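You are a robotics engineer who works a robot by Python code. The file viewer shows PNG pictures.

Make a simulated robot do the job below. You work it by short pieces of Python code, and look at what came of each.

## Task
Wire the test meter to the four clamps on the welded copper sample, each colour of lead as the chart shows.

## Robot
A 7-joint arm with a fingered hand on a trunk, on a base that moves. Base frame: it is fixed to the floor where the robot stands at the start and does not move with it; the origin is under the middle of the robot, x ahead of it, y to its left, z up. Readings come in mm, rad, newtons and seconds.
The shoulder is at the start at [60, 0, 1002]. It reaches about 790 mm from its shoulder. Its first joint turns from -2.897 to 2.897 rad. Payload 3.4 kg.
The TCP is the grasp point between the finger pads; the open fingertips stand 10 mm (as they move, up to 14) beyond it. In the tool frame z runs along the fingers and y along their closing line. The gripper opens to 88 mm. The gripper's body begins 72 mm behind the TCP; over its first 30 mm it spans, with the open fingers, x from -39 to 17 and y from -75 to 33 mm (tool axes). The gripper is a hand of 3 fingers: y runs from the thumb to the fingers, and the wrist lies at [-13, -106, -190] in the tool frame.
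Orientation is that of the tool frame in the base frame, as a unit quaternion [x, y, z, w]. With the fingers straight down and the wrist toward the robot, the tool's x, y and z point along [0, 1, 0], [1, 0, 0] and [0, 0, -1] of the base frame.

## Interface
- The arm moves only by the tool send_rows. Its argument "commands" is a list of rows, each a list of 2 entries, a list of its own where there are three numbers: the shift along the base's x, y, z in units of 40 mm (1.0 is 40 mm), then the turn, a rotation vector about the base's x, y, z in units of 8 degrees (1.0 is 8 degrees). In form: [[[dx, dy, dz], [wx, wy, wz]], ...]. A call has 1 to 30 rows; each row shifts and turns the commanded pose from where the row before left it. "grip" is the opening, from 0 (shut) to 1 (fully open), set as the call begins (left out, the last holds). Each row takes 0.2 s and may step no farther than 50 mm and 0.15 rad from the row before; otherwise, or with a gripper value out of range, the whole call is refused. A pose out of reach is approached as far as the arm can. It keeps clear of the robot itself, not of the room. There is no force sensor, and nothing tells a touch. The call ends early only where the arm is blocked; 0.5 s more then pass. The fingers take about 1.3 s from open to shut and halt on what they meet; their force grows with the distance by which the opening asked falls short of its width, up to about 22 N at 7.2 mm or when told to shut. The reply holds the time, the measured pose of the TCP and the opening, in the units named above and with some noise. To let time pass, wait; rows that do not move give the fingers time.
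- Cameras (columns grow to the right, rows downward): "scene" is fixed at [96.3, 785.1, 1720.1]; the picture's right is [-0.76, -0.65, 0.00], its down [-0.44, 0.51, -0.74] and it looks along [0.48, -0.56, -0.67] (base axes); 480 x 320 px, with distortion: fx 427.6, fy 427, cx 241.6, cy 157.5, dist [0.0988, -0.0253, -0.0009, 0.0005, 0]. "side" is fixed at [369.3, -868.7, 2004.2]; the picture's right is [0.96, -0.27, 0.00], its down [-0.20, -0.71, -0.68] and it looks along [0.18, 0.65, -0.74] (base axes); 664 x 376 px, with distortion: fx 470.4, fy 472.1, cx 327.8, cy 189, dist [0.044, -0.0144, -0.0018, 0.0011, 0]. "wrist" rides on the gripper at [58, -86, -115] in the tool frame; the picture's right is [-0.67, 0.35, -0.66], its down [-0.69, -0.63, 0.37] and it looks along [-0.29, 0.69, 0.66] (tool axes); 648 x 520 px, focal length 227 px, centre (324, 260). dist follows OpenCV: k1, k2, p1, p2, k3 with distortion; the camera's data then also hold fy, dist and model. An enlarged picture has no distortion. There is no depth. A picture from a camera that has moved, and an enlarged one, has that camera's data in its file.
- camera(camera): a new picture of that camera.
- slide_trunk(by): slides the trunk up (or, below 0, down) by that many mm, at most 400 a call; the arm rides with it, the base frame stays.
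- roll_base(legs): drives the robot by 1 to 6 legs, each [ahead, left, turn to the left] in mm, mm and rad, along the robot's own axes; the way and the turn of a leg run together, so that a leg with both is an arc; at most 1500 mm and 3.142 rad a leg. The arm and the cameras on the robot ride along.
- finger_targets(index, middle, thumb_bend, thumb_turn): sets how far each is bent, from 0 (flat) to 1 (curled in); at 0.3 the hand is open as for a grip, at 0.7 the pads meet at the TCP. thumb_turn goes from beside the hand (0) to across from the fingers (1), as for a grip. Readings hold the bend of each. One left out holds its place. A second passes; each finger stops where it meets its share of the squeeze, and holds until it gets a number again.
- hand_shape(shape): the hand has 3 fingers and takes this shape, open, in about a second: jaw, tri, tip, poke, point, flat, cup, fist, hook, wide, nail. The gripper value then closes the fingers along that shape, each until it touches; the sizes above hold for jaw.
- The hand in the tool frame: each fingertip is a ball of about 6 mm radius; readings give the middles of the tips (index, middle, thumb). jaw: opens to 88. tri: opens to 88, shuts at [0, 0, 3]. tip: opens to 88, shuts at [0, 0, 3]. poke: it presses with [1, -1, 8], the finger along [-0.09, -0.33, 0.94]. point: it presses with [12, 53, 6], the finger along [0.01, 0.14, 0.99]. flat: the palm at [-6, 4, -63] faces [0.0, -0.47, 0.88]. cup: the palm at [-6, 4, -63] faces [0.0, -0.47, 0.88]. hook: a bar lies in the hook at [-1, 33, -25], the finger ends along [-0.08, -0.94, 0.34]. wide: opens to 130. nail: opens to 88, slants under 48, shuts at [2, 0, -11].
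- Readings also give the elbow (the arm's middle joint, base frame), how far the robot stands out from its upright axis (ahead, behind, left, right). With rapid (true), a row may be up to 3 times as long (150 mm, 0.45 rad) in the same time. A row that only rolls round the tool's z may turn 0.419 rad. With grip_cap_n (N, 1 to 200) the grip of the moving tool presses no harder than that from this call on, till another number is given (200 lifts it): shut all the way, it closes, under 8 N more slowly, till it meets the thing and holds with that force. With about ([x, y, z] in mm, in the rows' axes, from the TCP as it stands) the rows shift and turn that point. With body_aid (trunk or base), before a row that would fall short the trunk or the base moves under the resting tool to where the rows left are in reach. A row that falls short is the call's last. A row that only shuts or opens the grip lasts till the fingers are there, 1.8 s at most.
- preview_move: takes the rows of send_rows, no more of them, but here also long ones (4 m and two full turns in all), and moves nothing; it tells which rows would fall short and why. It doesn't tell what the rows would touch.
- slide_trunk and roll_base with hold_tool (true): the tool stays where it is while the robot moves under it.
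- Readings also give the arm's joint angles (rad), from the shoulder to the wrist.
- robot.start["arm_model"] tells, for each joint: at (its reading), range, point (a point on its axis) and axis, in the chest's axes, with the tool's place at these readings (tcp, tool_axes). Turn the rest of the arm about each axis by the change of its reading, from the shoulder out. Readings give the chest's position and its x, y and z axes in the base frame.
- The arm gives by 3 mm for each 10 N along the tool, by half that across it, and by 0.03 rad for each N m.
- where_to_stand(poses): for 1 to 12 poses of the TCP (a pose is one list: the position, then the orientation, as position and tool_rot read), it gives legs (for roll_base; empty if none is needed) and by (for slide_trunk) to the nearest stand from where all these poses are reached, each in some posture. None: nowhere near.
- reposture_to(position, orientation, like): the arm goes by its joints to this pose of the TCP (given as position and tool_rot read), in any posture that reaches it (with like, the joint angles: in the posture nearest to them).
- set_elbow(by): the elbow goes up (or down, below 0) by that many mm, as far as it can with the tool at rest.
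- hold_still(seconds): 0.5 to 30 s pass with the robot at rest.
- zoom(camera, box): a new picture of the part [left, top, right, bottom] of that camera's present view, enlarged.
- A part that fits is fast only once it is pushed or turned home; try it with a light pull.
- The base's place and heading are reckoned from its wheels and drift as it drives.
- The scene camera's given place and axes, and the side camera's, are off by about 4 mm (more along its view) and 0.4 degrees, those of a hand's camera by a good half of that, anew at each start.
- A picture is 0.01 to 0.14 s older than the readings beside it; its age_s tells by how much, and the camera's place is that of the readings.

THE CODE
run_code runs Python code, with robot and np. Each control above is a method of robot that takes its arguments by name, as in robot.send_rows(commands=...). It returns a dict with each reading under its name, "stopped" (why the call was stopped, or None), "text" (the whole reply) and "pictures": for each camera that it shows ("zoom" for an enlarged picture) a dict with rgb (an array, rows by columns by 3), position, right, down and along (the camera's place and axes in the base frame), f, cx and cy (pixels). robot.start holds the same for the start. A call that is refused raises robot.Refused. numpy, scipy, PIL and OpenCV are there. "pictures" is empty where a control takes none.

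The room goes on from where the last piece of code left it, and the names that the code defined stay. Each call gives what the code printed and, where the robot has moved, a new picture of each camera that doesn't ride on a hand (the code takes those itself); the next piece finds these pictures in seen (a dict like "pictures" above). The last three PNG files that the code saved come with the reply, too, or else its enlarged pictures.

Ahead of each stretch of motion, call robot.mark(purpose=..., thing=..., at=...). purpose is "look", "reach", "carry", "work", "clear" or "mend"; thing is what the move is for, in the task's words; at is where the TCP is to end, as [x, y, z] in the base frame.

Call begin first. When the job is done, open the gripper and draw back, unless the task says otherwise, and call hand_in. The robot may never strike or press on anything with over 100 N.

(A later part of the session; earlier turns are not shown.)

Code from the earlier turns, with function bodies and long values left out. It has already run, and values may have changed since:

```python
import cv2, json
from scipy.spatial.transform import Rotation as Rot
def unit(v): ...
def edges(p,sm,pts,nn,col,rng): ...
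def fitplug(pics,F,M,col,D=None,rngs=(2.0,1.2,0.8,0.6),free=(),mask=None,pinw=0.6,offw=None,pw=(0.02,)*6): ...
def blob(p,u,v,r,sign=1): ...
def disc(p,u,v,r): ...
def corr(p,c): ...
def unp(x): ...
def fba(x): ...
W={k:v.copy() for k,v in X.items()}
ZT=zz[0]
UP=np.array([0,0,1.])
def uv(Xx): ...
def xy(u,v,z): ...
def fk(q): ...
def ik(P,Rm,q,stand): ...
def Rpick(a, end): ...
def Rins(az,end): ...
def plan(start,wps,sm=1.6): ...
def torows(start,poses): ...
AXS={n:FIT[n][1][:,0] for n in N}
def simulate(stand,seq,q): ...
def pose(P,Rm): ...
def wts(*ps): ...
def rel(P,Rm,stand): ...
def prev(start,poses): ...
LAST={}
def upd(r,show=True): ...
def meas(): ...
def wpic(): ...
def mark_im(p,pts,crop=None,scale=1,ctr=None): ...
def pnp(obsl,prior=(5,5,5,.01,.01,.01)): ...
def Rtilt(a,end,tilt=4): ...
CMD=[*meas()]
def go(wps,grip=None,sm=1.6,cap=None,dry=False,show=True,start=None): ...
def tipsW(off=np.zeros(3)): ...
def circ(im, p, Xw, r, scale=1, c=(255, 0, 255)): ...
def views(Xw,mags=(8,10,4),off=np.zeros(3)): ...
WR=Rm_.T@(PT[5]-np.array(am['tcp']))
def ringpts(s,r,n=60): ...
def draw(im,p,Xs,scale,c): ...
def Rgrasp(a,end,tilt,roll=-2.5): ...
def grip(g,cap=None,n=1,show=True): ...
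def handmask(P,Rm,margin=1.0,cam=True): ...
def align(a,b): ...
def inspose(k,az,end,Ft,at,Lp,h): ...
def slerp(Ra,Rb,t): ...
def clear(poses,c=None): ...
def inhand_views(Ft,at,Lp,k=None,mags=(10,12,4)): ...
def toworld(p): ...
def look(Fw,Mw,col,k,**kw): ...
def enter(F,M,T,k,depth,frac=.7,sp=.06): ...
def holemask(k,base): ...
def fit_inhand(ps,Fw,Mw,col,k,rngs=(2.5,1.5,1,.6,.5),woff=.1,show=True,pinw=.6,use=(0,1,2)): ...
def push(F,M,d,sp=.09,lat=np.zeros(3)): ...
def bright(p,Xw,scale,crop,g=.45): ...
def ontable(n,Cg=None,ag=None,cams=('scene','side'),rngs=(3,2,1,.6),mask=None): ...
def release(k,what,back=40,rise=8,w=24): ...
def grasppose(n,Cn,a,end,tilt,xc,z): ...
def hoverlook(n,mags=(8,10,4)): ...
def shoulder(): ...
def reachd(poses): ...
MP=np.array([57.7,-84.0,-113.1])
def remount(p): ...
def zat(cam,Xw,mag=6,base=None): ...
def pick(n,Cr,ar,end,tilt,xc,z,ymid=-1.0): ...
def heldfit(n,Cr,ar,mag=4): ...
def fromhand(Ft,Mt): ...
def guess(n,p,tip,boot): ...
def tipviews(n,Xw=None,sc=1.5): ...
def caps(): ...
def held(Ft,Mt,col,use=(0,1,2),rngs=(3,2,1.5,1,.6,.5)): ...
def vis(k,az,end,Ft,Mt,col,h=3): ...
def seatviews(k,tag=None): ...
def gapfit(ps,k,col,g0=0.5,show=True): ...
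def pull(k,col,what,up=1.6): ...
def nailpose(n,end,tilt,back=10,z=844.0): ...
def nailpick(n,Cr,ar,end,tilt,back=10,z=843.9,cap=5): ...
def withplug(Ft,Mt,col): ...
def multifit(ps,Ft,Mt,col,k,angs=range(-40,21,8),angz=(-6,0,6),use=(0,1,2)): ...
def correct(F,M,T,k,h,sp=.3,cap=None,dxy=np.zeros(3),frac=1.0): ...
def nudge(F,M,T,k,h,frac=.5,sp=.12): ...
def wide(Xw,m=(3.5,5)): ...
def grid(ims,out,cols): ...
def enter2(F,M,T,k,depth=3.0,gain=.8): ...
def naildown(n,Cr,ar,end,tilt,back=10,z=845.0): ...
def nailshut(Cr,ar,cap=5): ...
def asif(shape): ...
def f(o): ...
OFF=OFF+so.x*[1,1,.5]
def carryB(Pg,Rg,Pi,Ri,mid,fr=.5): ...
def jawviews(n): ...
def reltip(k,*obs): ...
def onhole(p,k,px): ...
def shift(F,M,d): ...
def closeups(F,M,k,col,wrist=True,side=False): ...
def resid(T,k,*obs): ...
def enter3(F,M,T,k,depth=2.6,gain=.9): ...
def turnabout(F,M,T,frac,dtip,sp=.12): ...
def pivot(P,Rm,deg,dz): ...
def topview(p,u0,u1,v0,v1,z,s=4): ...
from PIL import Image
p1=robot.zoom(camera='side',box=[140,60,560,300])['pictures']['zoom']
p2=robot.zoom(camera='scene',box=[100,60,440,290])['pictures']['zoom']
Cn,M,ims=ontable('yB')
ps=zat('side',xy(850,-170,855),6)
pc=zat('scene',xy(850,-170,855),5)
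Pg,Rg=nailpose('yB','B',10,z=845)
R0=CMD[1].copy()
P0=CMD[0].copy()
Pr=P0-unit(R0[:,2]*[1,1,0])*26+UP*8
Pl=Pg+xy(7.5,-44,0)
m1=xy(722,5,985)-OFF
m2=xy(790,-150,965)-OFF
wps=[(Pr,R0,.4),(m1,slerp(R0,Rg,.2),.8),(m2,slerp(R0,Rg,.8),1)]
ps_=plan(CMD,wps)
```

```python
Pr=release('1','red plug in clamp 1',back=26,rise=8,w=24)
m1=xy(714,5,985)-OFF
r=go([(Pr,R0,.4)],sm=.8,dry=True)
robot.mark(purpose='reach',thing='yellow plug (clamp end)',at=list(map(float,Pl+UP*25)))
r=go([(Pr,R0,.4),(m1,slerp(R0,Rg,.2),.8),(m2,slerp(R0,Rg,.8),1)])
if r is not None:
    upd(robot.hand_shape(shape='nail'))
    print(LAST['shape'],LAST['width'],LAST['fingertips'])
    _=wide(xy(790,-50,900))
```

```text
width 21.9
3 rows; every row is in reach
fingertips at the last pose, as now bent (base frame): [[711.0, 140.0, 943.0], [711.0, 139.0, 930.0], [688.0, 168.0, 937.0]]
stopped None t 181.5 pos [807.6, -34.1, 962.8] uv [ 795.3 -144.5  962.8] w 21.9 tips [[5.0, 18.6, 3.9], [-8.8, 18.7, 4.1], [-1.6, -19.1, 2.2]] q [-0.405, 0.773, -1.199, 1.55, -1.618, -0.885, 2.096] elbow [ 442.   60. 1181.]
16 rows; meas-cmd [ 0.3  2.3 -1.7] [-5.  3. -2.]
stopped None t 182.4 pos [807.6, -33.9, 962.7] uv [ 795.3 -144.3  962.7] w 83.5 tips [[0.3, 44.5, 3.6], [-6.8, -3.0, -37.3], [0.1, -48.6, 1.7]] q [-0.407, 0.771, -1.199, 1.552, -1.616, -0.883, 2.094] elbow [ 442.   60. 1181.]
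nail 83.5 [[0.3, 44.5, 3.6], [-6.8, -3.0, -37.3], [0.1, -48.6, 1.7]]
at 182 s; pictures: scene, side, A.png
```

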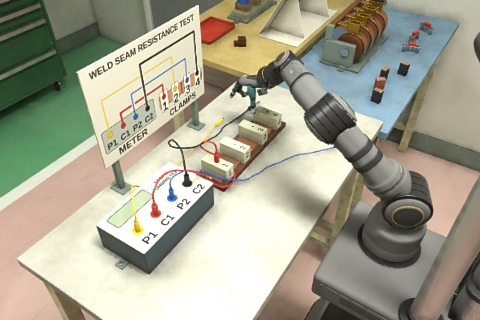

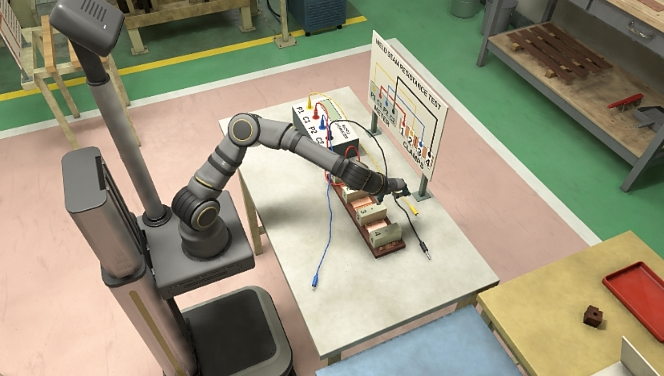

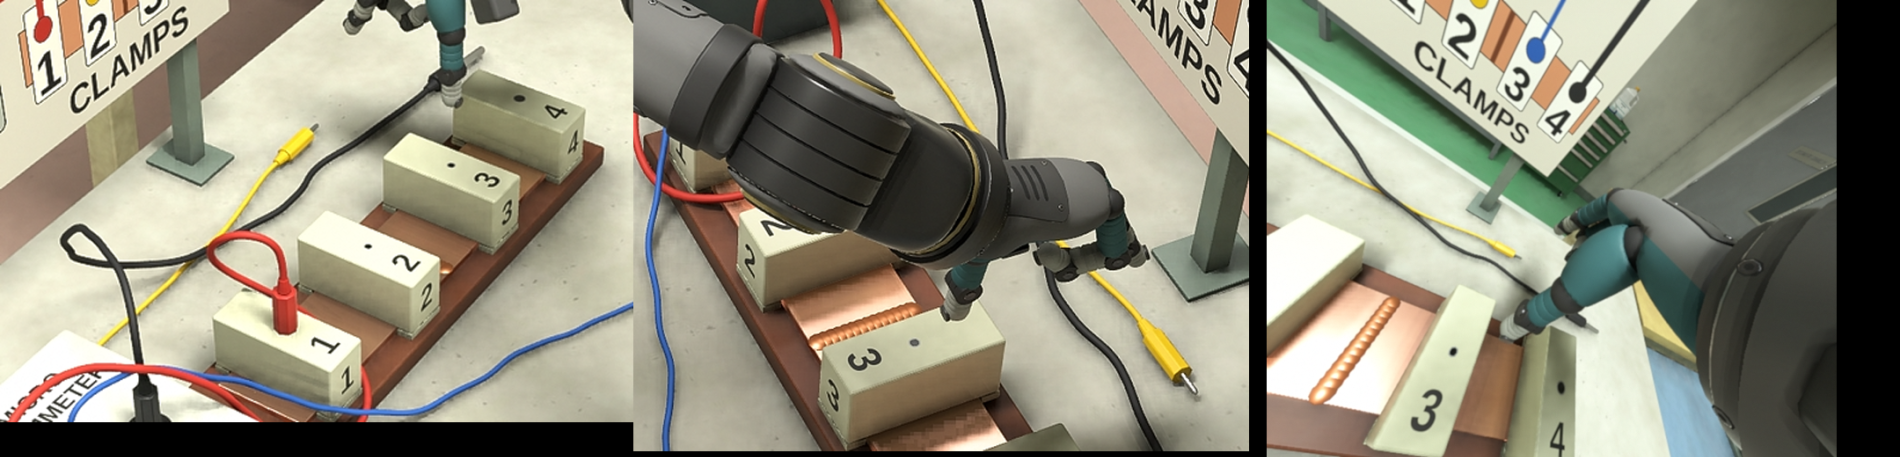

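```python
Pl=Pg+xy(7.0,-43,0)
wps=[(Pl+xy(-25,8,52),slerp(CMD[1],Rg,.9),.8),(Pl+UP*20,Rg,.45)]
ps_=plan(CMD,wps);print(reachd(ps_),clear(ps_))
r=go(wps,grip=12/88)
if r is not None:
    Cr,ar=hoverlook('yB',mags=(7,9,3))
```

```text
[466. 486. 510. 531. 545. 555. 558.] {'chart': 25, 'table': [88, 72, 54, 36, 21, 8, 4], '3': 12, '4': 14}
stopped None t 184.4 pos [904.2, -61.2, 865.1] uv [ 887.3 -184.6  865.1] w 13.7 tips [[1.9, 11.1, -11.2], [-6.6, -3.4, -39.6], [1.2, -14.6, -12.5]] q [-0.023, 1.299, -1.131, 0.726, -1.745, -0.885, 2.314] elbow [ 505.   -9. 1056.]
7 rows; meas-cmd [-0.3 -0.4 -0.4] [-5.  6.  2.]
yB wrist sees shift [0.6 2.2 0.2] axis [ 0.039 -0.999 -0.007] rms 0.08
at 184 s; pictures: scene, side, A.png
```

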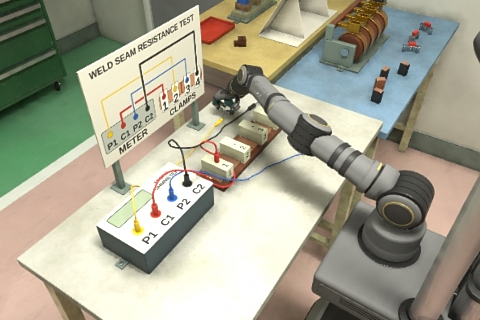

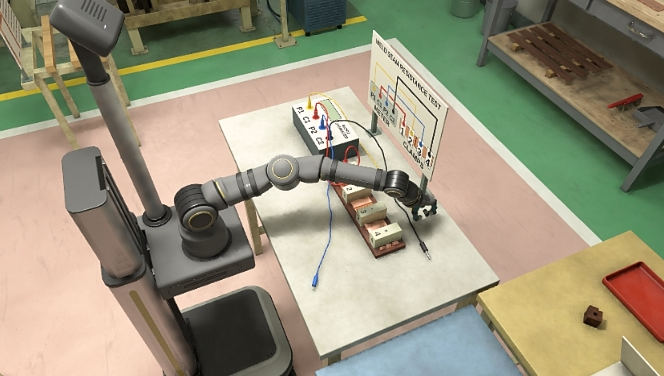

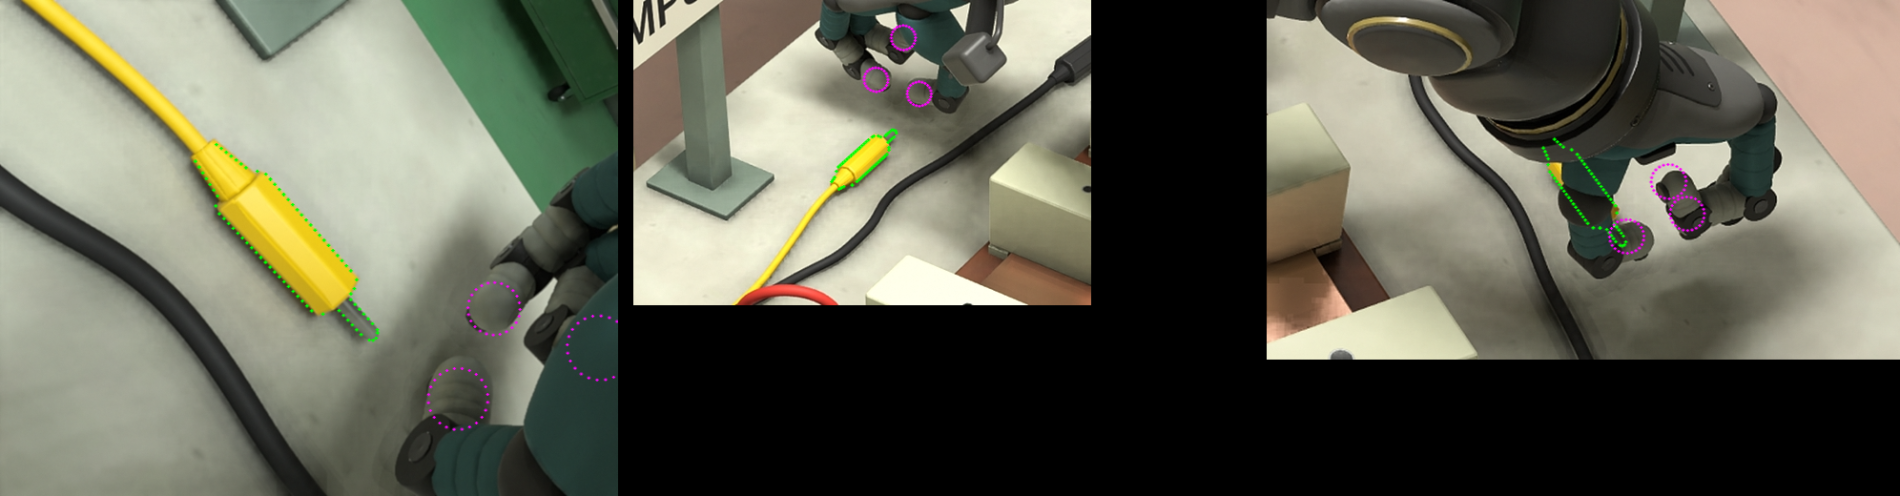

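```python
Pl2=Pl.copy();Pl2[2]=846.3
go([(Pl2,Rg,.22)],sm=1);print('tip heights',(tipsW(OFF)[:,2]-ZT).round(1))
_=tipviews('yB',xy(862,-170,857),sc=1.3)
```

```text
stopped None t 185.6 pos [904.5, -59.6, 847.1] uv [ 887.8 -183.1  847.1] w 11.6 tips [[3.6, 12.6, -9.9], [-6.3, -2.8, -39.0], [2.6, -12.4, -10.9]] q [-0.026, 1.321, -1.112, 0.744, -1.726, -0.85, 2.29] elbow [ 508.   -5. 1050.]
4 rows; meas-cmd [0.  1.2 0.8] [-4.  5.  2.]
tip heights [ 4.9 34.9  5.5]
at 186 s; pictures: scene, side, A.png
```

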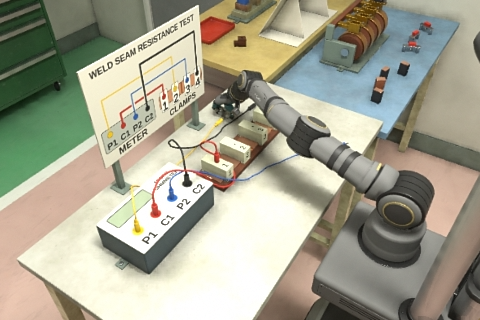

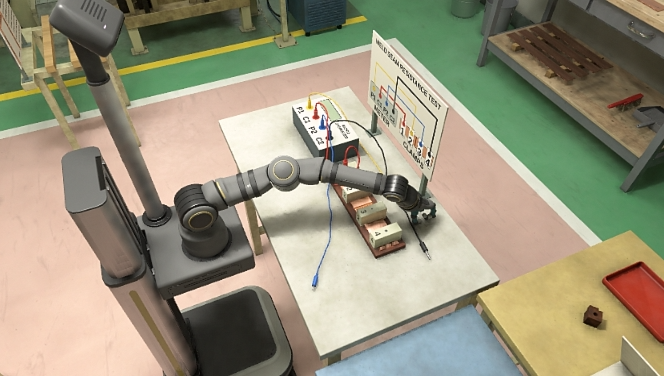

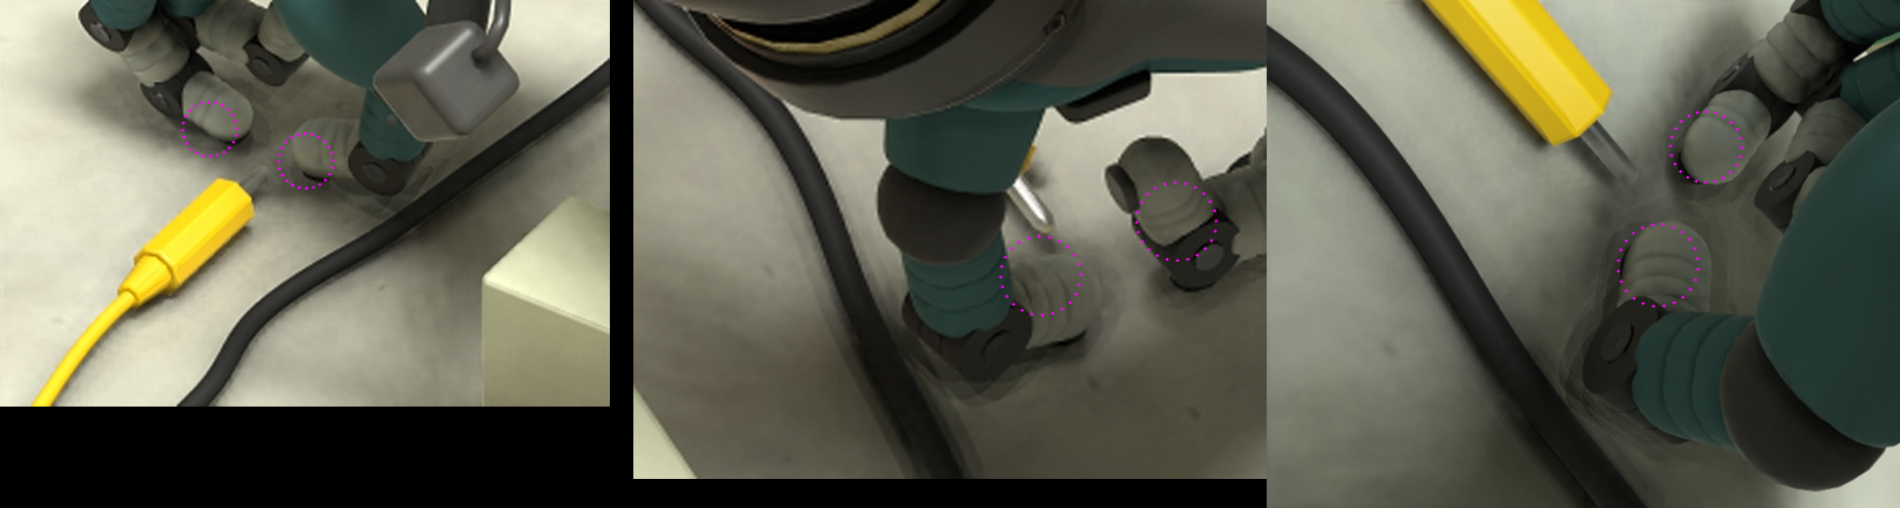

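```python
Cr=W['yB']-OFF+xy(-0.3,1.0,0); ar=AXS['yB']
Rg2=Rgrasp(ar,'B',10,-1.0)
Pg2=Cr-ar*5-Rg2@np.array([1.8,-1,-11.5]); Pg2[2]=846.3
print(uv(Pg2+OFF).round(1))
robot.mark(purpose='reach',thing='yellow plug (clamp end)',at=list(map(float,Pg2)))
Pa=Pg2+ar*42
r=go([(Pa,Rg2,.12),(Pg2,Rg2,.2)],grip=22/88,sm=.8)
print('tip heights',(tipsW(OFF)[:,2]-ZT).round(1))
_=tipviews('yB',xy(862,-148,857),sc=1.3)
```

```text
[ 876.5 -143.7  846.8]
stopped None t 187.6 pos [891.3, -16.5, 847.3] uv [ 880.6 -138.6  847.3] w 22.5 tips [[2.9, 17.0, -11.0], [-6.7, -3.5, -39.7], [0.8, -18.5, -11.9]] q [-0.209, 1.251, -1.112, 0.97, -1.721, -0.796, 2.248] elbow [ 501.   39. 1069.]
7 rows; meas-cmd [-0.8  1.7  1. ] [-3. -4.  4.]
tip heights [ 6.3 35.9  6.9]
at 188 s; pictures: scene, side, A.png
```

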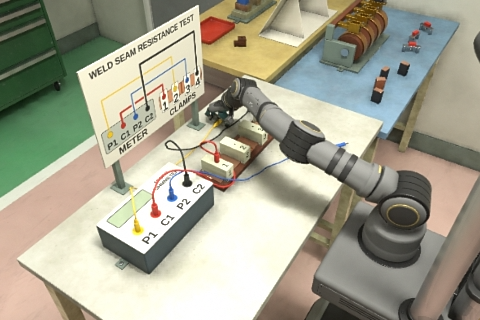

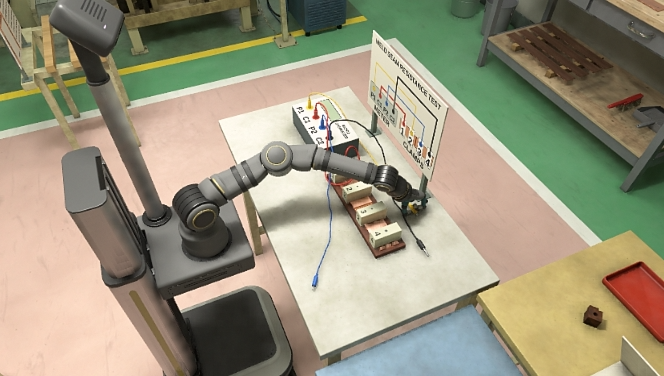

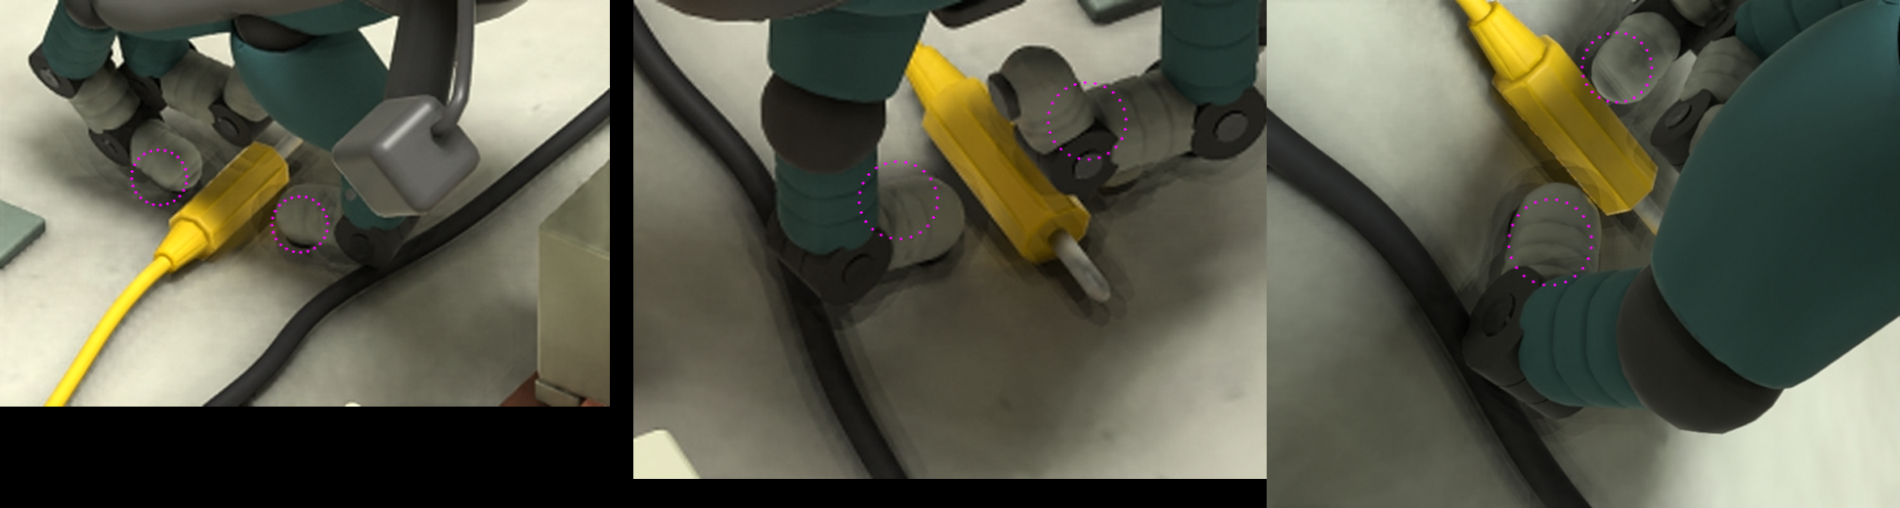

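```python
Cw,aw=hoverlook('yB',mags=(12,16,4))
P,Rm=meas();print('plug centre in tool',(Rm.T@(Cw-P)).round(1),(Rm.T@aw).round(3))
ts=[];Ps=[]
for i in range(6):
    r=robot.camera(camera='wrist');ts.append(r['fingertips']);Ps.append(r['position'])
print(np.mean(ts,0).round(1),np.std(ts,0).round(1),uv(np.mean(Ps,0)+OFF).round(1),np.std(Ps,0).round(2),uv(CMD[0]+OFF).round(1))
```

```text
yB wrist sees shift [ 1.9 12.   0.4] axis [ 0.067 -0.998 -0.019] rms 0.10
plug centre in tool [  6.1   1.9 -10.9] [-0.983  0.049  0.178]
Traceback (most recent call last):
  File "code125", line 5, in <module>
    r=robot.camera(camera='wrist');ts.append(r['fingertips']);Ps.append(r['position'])
                                             ~^^^^^^^^^^^^^^
KeyError: 'fingertips'
at 188 s; pictures: A.png
```

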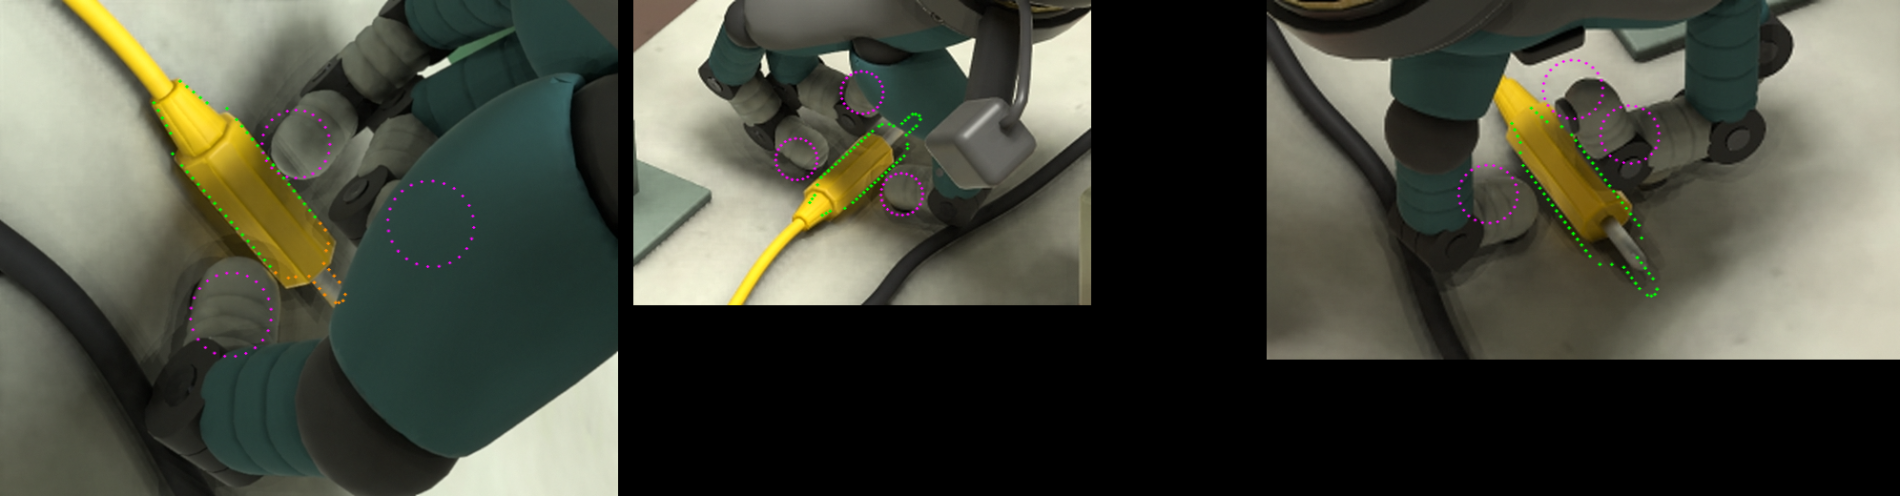

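```python
P,Rm=meas();mk=handmask(P+OFF,Rm)
Cn,M,ims=ontable('yB',Cg=W['yB']+xy(1,8,0),mask=mk)
grid(ims,'A.png',2)
print('plug centre in tool',(Rm.T@(Cn-OFF-P)).round(1),(CMD[1].T@(Cn-OFF-CMD[0])).round(1))
```

```text
yB centre [ 875.5 -139.1  857.4] moved [-0.1  6.8  0.3] axis [ 0.002 -1.     0.007] e1 [-0.22  0.01  0.98] rms 0.13
plug centre in tool [  1.   -0.2 -10. ] [  2.6  -0.8 -11.3]
at 188 s; pictures: A.png
```

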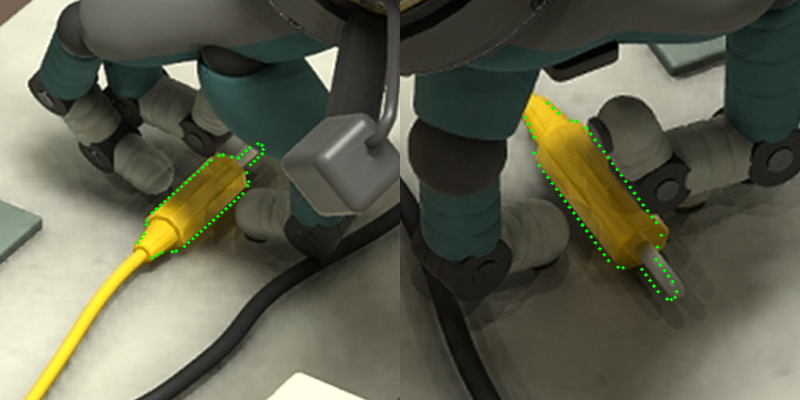

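```python
W['yB']=Cn;AXS['yB']=unit(M[:,0]*[1,1,0])
Pg3=CMD[0]+xy(0.5,7.5,0)
Pg4=Pg3.copy();Pg4[2]=844.4
robot.mark(purpose='reach',thing='yellow plug (clamp end)',at=list(map(float,Pg4)))
go([(Pg3,Rg2,.14),(Pg4,Rg2,.05)],sm=.7)
print('tip heights',(tipsW(OFF)[:,2]-ZT).round(1))
Cw,aw=hoverlook('yB',mags=(12,16,4))
P,Rm=meas();print('plug centre in tool',(Rm.T@(Cw-P)).round(1),(Rm.T@(W['yB']-OFF-P)).round(1))
```

```text
stopped None t 188.4 pos [891.6, -10.5, 847.3] uv [ 881.7 -132.7  847.3] w 22.6 tips [[2.9, 17.0, -11.0], [-6.7, -3.5, -39.7], [0.8, -18.5, -11.9]] q [-0.227, 1.251, -1.115, 0.976, -1.726, -0.792, 2.262] elbow [ 503.   45. 1068.]
3 rows; meas-cmd [0.  0.2 2.9] [-3. -4.  4.]
tip heights [ 6.3 35.9  6.9]
yB wrist sees shift [2.  4.7 0.3] axis [ 0.067 -0.998 -0.017] rms 0.09
plug centre in tool [ -0.3   0.7 -10.1] [-4.8 -1.4 -8.9]
at 188 s; pictures: scene, side, A.png
```

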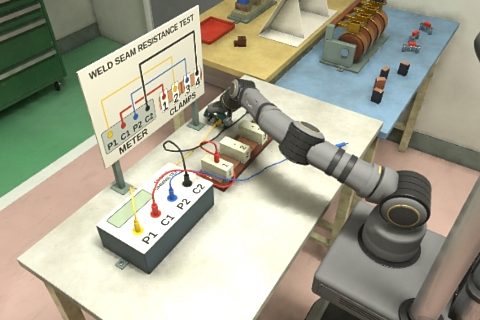

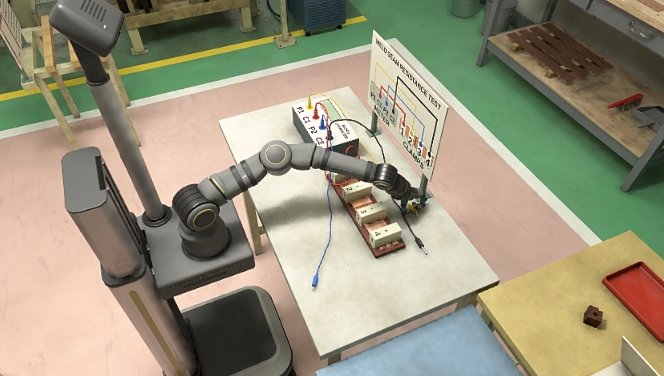

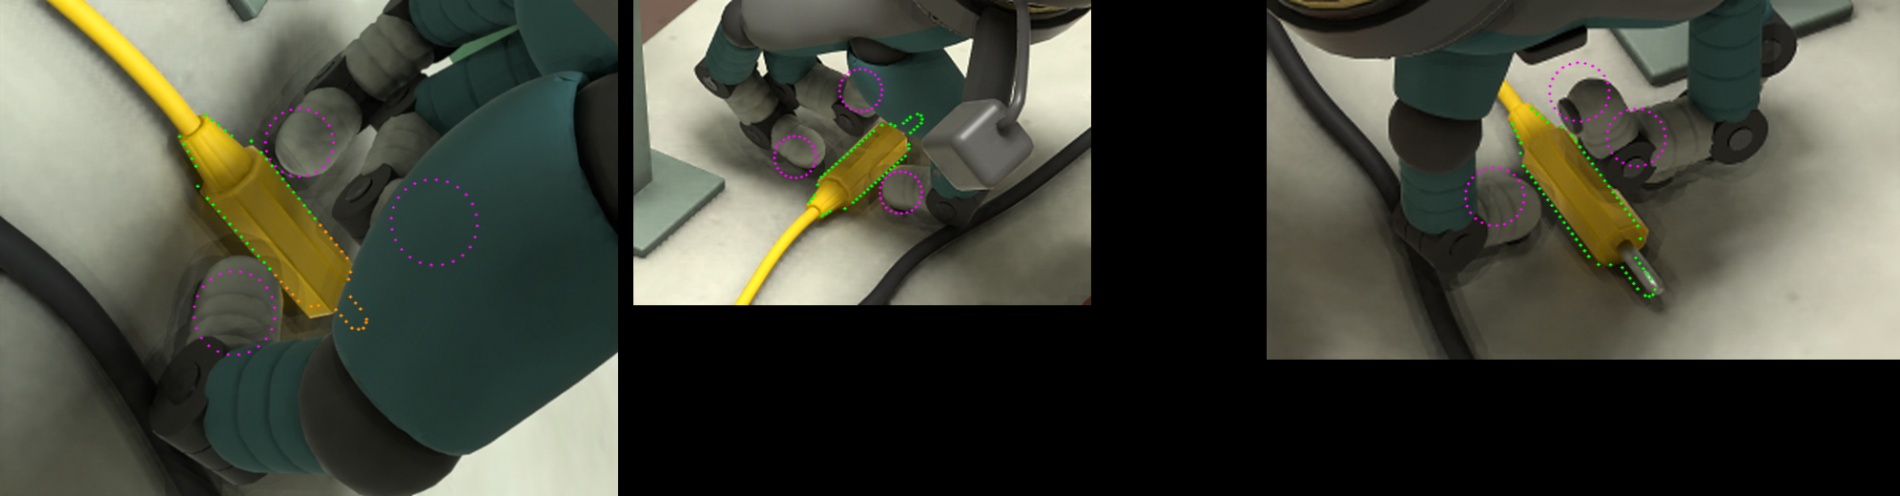

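```python
Xw=xy(868,-137,856)
pa=zat('scene',Xw,16);pb=zat('side',Xw,20)
ims=[]
for p in (pa,pb):
    s=1.8 if p is pa else 1.5
    im=cv2.resize(p['rgb'],None,fx=s,fy=s,interpolation=cv2.INTER_CUBIC)
    im=np.clip((im/255.)**.65*270,0,255).astype(np.uint8)
    for t in tipsW(OFF)[[0,2]]: circ(im,p,t,6,s)
    ims.append(im)
grid(ims,'A.png',2)
print(LAST['text'])
```

```text
clock: 188.4
position: [891.6, -10.5, 847.3]
tool_rot: [0.648, 0.756, -0.05, 0.074]
width: 22.6
shape: nail
bend: [0.71, 0.93, 0.5, 1.0]
fingertips: [[2.9, 17.0, -11.0], [-6.7, -3.5, -39.7], [0.8, -18.5, -11.9]]
joint angles: [-0.227, 1.251, -1.115, 0.976, -1.726, -0.792, 2.262]
elbow: [491.6, 113.9, 1067.7]
joints allow a turn about the tool's z of: [0.349, -0.524]
trunk travel left (down, up): [-474.0, 116.0]
robot x, y, heading: [184.5, 38.4, 0.14]
stands out: [741.0, 272.0, 281.0, 271.0]
chest position: [187.6, 41.9, 1001.3]
chest axes: [[0.99, 0.1412, 0.0004], [-0.1412, 0.99, -0.0004], [-0.0004, 0.0003, 1.0]]
at 188 s; pictures: A.png
```

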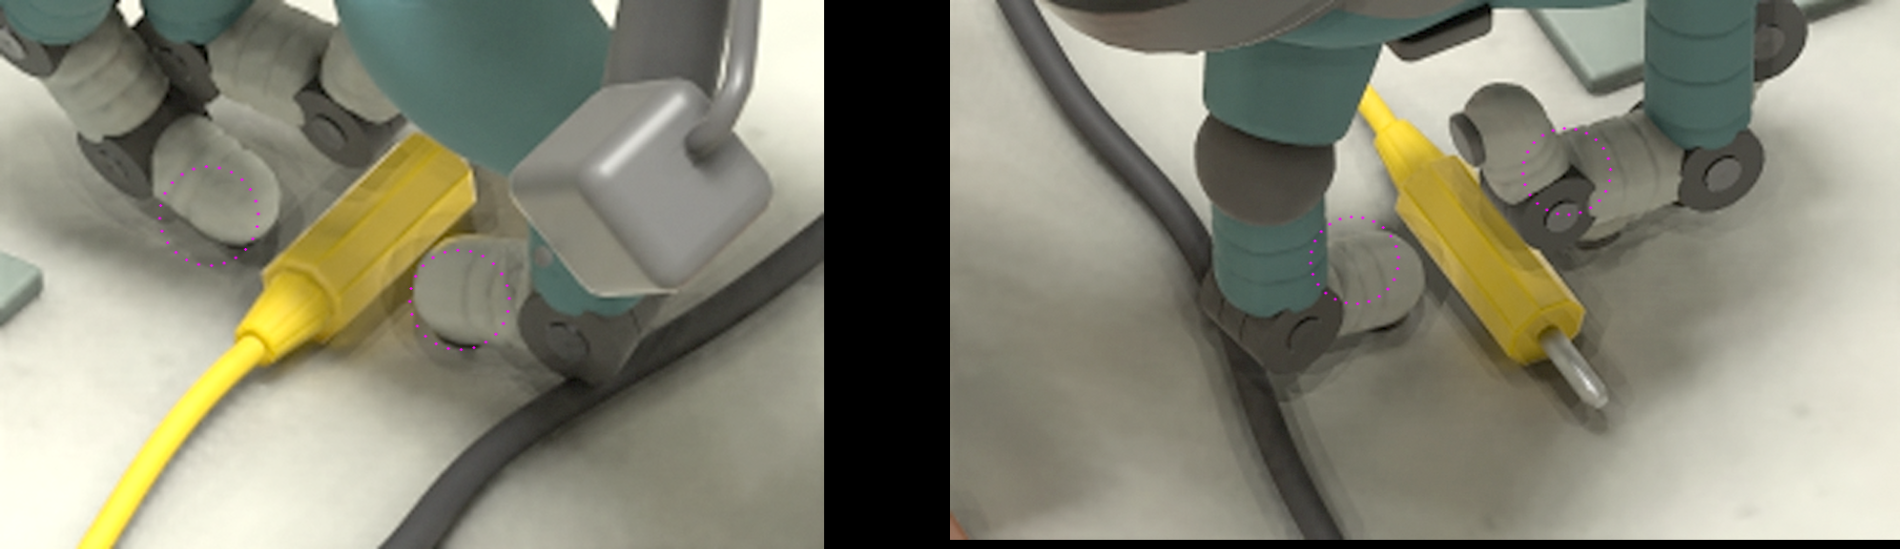

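```python
Pg5=CMD[0]+xy(0,4.5,0);Pg5[2]=845.2
robot.mark(purpose='reach',thing='yellow plug (clamp end)',at=list(map(float,Pg5)))
go([(Pg5,Rg2,.1)],sm=.6)
Cw,aw=hoverlook('yB',mags=(12,16,4))
P,Rm=meas();print('plug centre in tool',(Rm.T@(Cw-P)).round(1),(Rm.T@(W['yB']-OFF-P)).round(1),'tip heights',(tipsW(OFF)[:,2]-ZT).round(1))
```

```text
stopped None t 189.3 pos [890.7, -6.1, 847.0] uv [ 881.4 -128.2  847. ] w 21.9 tips [[0.8, 17.0, -10.2], [-6.7, -3.5, -39.7], [1.5, -16.3, -10.9]] q [-0.241, 1.246, -1.117, 0.991, -1.726, -0.787, 2.264] elbow [ 502.   45. 1070.]
2 rows; meas-cmd [-0.3  0.2  1.8] [-2. -6.  4.]
yB wrist sees shift [1.8 4.6 0.1] axis [ 0.07  -0.997 -0.006] rms 0.06
plug centre in tool [-4.8  0.7 -9.3] [-9.3 -1.2 -8.4] tip heights [ 5.7 35.6  5.5]
at 190 s; pictures: scene, side, A.png
```

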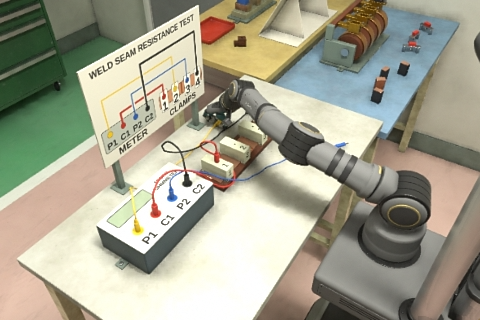

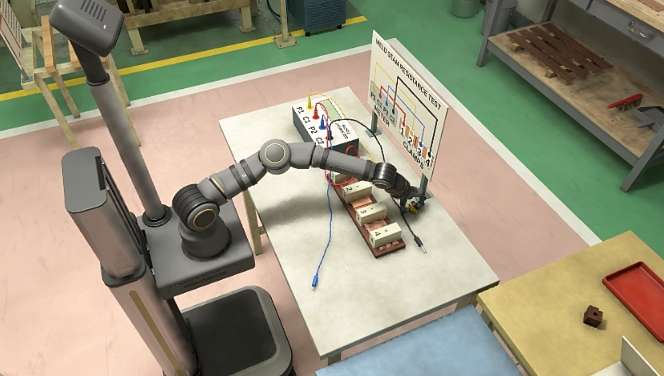

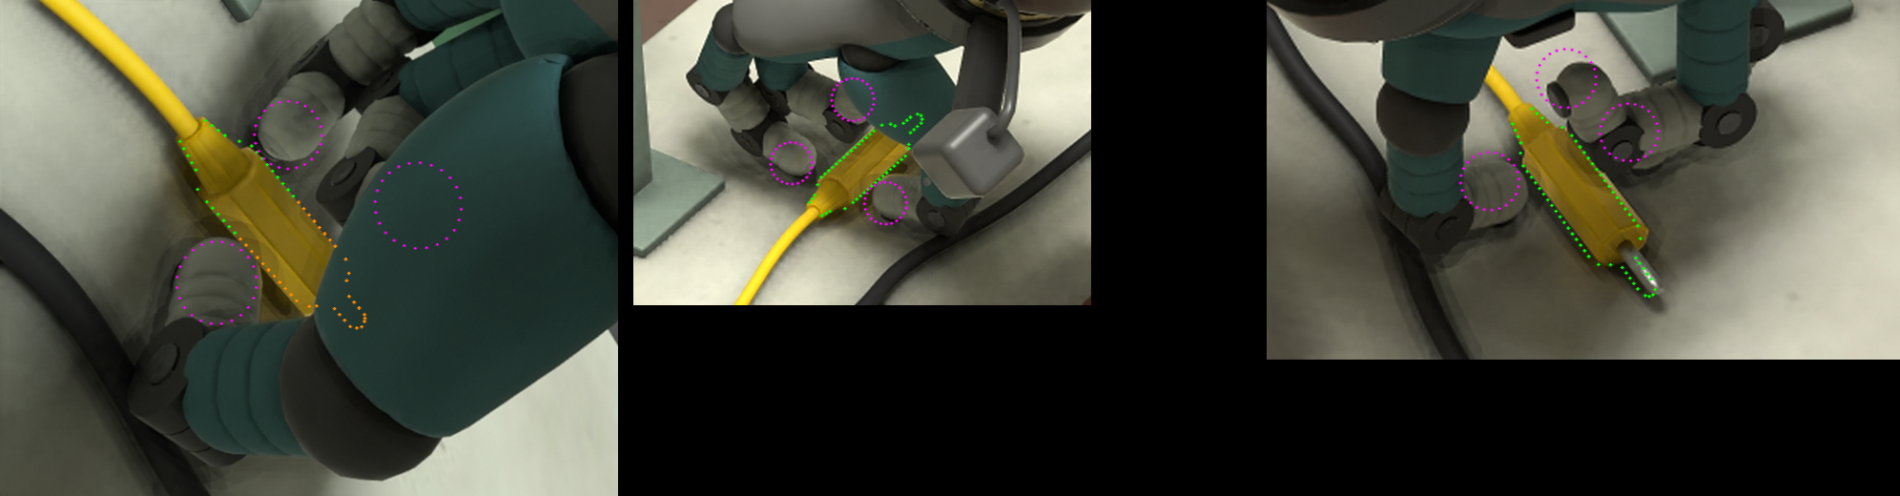

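```python
Cr=Cw+xy(-1.3,-0.8,0)
Ft,Mt=nailshut(Cr,AXS['yB'])
robot.mark(purpose='carry',thing='yellow plug to clamp 2',at=list(map(float,W['2']-OFF+UP*35)))
go([(CMD[0]+UP*25,CMD[1],.18)],sm=.8)
Ft,Mt=held(Ft,Mt,'y')
```

```text
stopped None t 190.3 pos [889.3, -4.9, 845.8] uv [ 880.2 -126.8  845.8] w 11.2 tips [[2.9, 9.2, -11.8], [-6.7, -3.5, -39.7], [2.2, -12.7, -11.2]] q [-0.243, 1.246, -1.117, 0.991, -1.726, -0.789, 2.265] elbow [ 501.   48. 1071.]
[0.74, 0.93, 0.5, 1.0] tip heights [ 5.5 34.4  4.5]
stopped None t 192.0 pos [891.1, -4.3, 869.2] uv [ 882.1 -126.5  869.2] w 6.9 tips [[2.7, 7.3, -10.5], [-6.9, -2.5, -45.7], [2.2, -12.7, -11.2]] q [-0.243, 1.22, -1.147, 0.965, -1.759, -0.833, 2.304] elbow [ 501.   44. 1079.]
5 rows; meas-cmd [ 0.1  2.  -1. ] [-4. -5.  4.]
in hand [-21.8  -2.1  -8.8] [-0.995 -0.009  0.096] rms 0.07 [[0.8, -0.4], [0.0, 0.3], [-0.0, -0.0]]
at 192 s; pictures: scene, side, A.png
```

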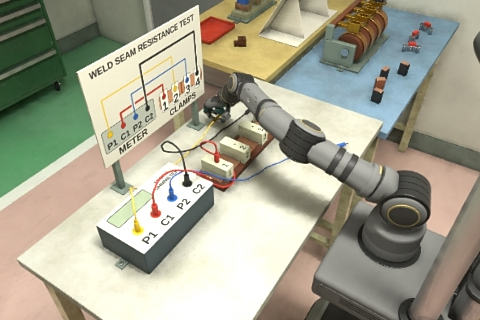

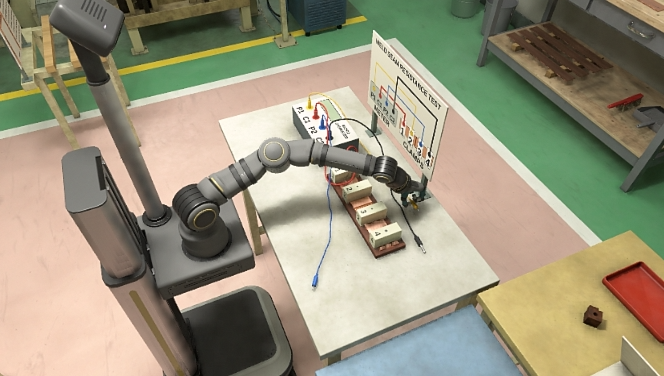

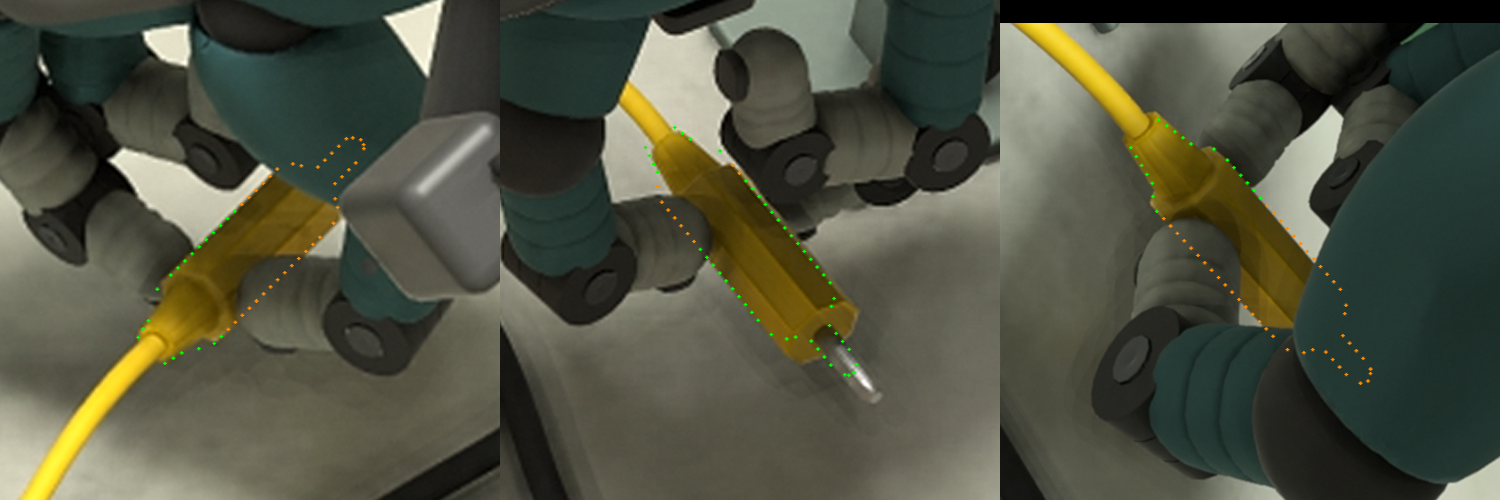

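```python
Ft2,Mt2=held(Ft+Mt[:,0]*4,Mt,'y',use=(0,1))
for az in (45,50,55,60,65,70): print(az,vis('2',az,'B',Ft,Mt2,'y'))
for az in (50,55,60):
    Pi,Ri=inspose('2',az,'B',Ft,Mt2[:,0],13.5,-13.5);print(az,reachd([(Pi,Ri)]),clear([(Pi,Ri)]))
```

```text
in hand [-25.5  -1.2  -6.6] [-0.99   0.017  0.137] rms 0.06 [[-0.0, 0.1], [0.0, 0.0]]
45 110001 000010 000000
50 111001 000010 000000
55 111101 000010 000000
60 111101 000110 000000
65 111111 000110 000000
70 111111 001110 000000
50 [315.] {'2': 10, '3': 14}
55 [327.] {'2': 9, '3': 14}
60 [341.] {'2': 9, '3': 11}
at 192 s; pictures: A.png
```

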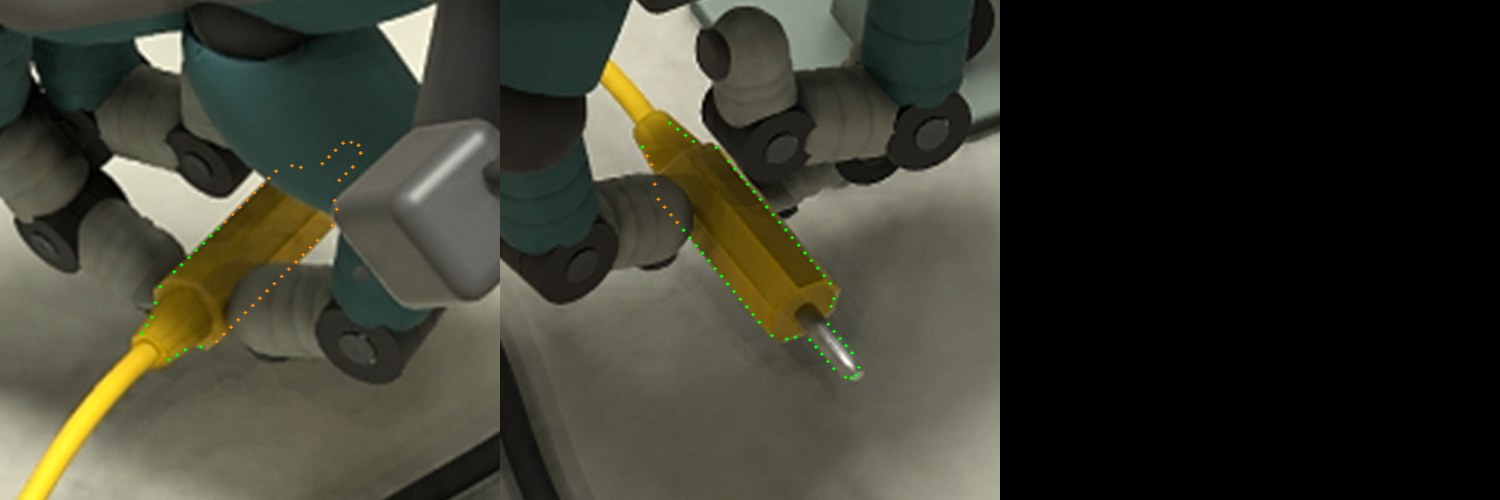

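```python
Ft=np.array([-21.3,-1.8,-8.0]);Mt=Mt2
Pi,Ri=inspose('2',60,'B',Ft,Mt[:,0],13.5,9)
Rg=CMD[1].copy();Pg=CMD[0].copy()
wps=[(xy(850,-130,905)-OFF,slerp(Rg,Ri,.08),.5),(xy(800,-95,972)-OFF,slerp(Rg,Ri,.48),.8),(Pi+xy(8,-8,20),Ri,.8),(Pi,Ri,.3)]
ps_=plan(CMD,wps);print(len(ps_),reachd(ps_));print(clear(ps_,withplug(Ft,Mt,'y')))
for P,Rm in ps_: print(uv(P+OFF).round(0),'tail',uv(-Rm@Mt[:,0]).round(2),'wrist',uv(P+OFF+Rm@WR).round(0),'cam',uv(P+OFF+Rm@MP).round(0))
go(wps,dry=True)
```

```text
20 [534. 524. 515. 506. 498. 490. 481. 471. 461. 449. 436. 422. 408. 394.
 380. 366. 353. 344. 339. 338.]
{'chart': 13, '2': 9}
[ 873. -131.  876.] tail [-0.03  1.   -0.02] wrist [ 763. -115. 1063.] cam [786. -58. 977.]
[ 861. -131.  890.] tail [-0.01  1.    0.03] wrist [ 749. -123. 1077.] cam [774. -61. 994.]
[ 850. -129.  906.] tail [0.01 0.99 0.11] wrist [ 734. -132. 1090.] cam [ 762.  -65. 1013.]
[ 841. -124.  917.] tail [0.03 0.98 0.2 ] wrist [ 721. -142. 1098.] cam [ 752.  -68. 1028.]
[ 833. -118.  928.] tail [0.05 0.95 0.3 ] wrist [ 708. -151. 1103.] cam [ 743.  -72. 1041.]
[ 825. -113.  938.] tail [0.06 0.92 0.39] wrist [ 695. -159. 1106.] cam [ 733.  -75. 1054.]
[ 817. -107.  949.] tail [0.08 0.87 0.48] wrist [ 682. -166. 1108.] cam [ 723.  -79. 1065.]
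[ 809. -102.  959.] tail [0.09 0.82 0.57] wrist [ 668. -173. 1109.] cam [ 713.  -82. 1076.]
[802. -96. 969.] tail [0.09 0.75 0.65] wrist [ 655. -177. 1107.] cam [ 703.  -85. 1084.]
[795. -88. 972.] tail [0.09 0.68 0.72] wrist [ 643. -179. 1099.] cam [ 694.  -87. 1086.]
[789. -80. 973.] tail [0.09 0.6  0.79] wrist [ 631. -179. 1086.] cam [ 685.  -87. 1084.]
[782. -71. 973.] tail [0.09 0.52 0.85] wrist [ 619. -176. 1072.] cam [ 675.  -86. 1081.]
[776. -63. 974.] tail [0.08 0.43 0.9 ] wrist [ 608. -173. 1058.] cam [ 666.  -85. 1077.]
[770. -54. 974.] tail [0.07 0.34 0.94] wrist [ 597. -167. 1043.] cam [ 657.  -84. 1072.]
[763. -46. 975.] tail [0.05 0.24 0.97] wrist [ 586. -160. 1028.] cam [ 647.  -82. 1066.]
[757. -37. 975.] tail [0.03 0.14 0.99] wrist [ 575. -151. 1012.] cam [ 637.  -79. 1060.]
[751. -29. 975.] tail [0.01 0.04 1.  ] wrist [ 566. -141.  997.] cam [ 628.  -75. 1053.]
[745. -22. 969.] tail [0. 0. 1.] wrist [ 559. -134.  984.] cam [ 622.  -71. 1043.]
[741. -19. 959.] tail [-0.  0.  1.] wrist [ 555. -130.  974.] cam [ 618.  -67. 1033.]
[740. -17. 956.] tail [-0. -0.  1.] wrist [ 554. -129.  971.] cam [ 616.  -66. 1030.]
20 rows; every row is in reach
fingertips at the last pose, as now bent (base frame): [[743.0, 78.0, 959.0], [719.0, 48.0, 954.0], [723.0, 85.0, 958.0]]
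at 192 s; pictures: scene, side
```

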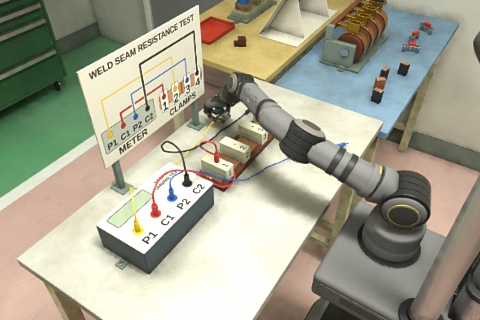

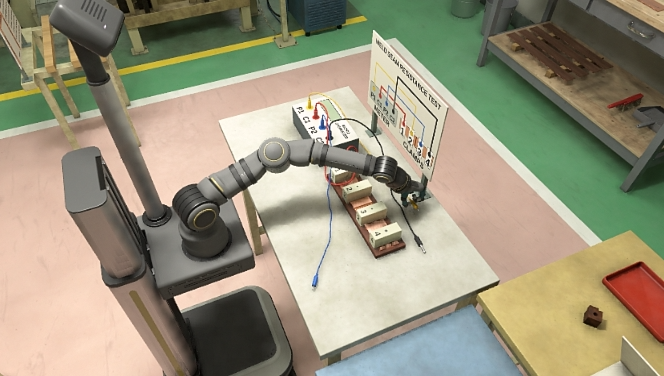

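```python
robot.mark(purpose='carry',thing='yellow plug to clamp 2',at=list(map(float,Pi)))
r=go(wps,grip=0.0,cap=8)
Fw,Mw=fromhand(Ft,Mt)
F,M,T=look(Fw,Mw,'y','2',use=(0,1))
```

```text
stopped None t 196.6 pos [740.0, 89.3, 954.9] uv [745.3 -13.  954.9] w 7.5 tips [[2.7, 7.3, -10.5], [-6.9, -2.5, -45.7], [1.9, -12.6, -11.9]] q [-0.243, 0.6, -0.733, 2.126, -0.806, -1.34, 2.155] elbow [ 421.   35. 1202.]
20 rows; meas-cmd [ 0.3  1.  -0.6] [-8. -0.  6.]
tip-hole uv [ 1.35 -3.35  9.96] face [ 1.73 -2.63 23.43] lean deg u,v [-1.6 -3.1] rms 0.09 off [-0.  0.] in tool [-20.1   0.9 -10.5] [-0.996  0.016  0.084]
at 197 s; pictures: scene, side, A.png
```

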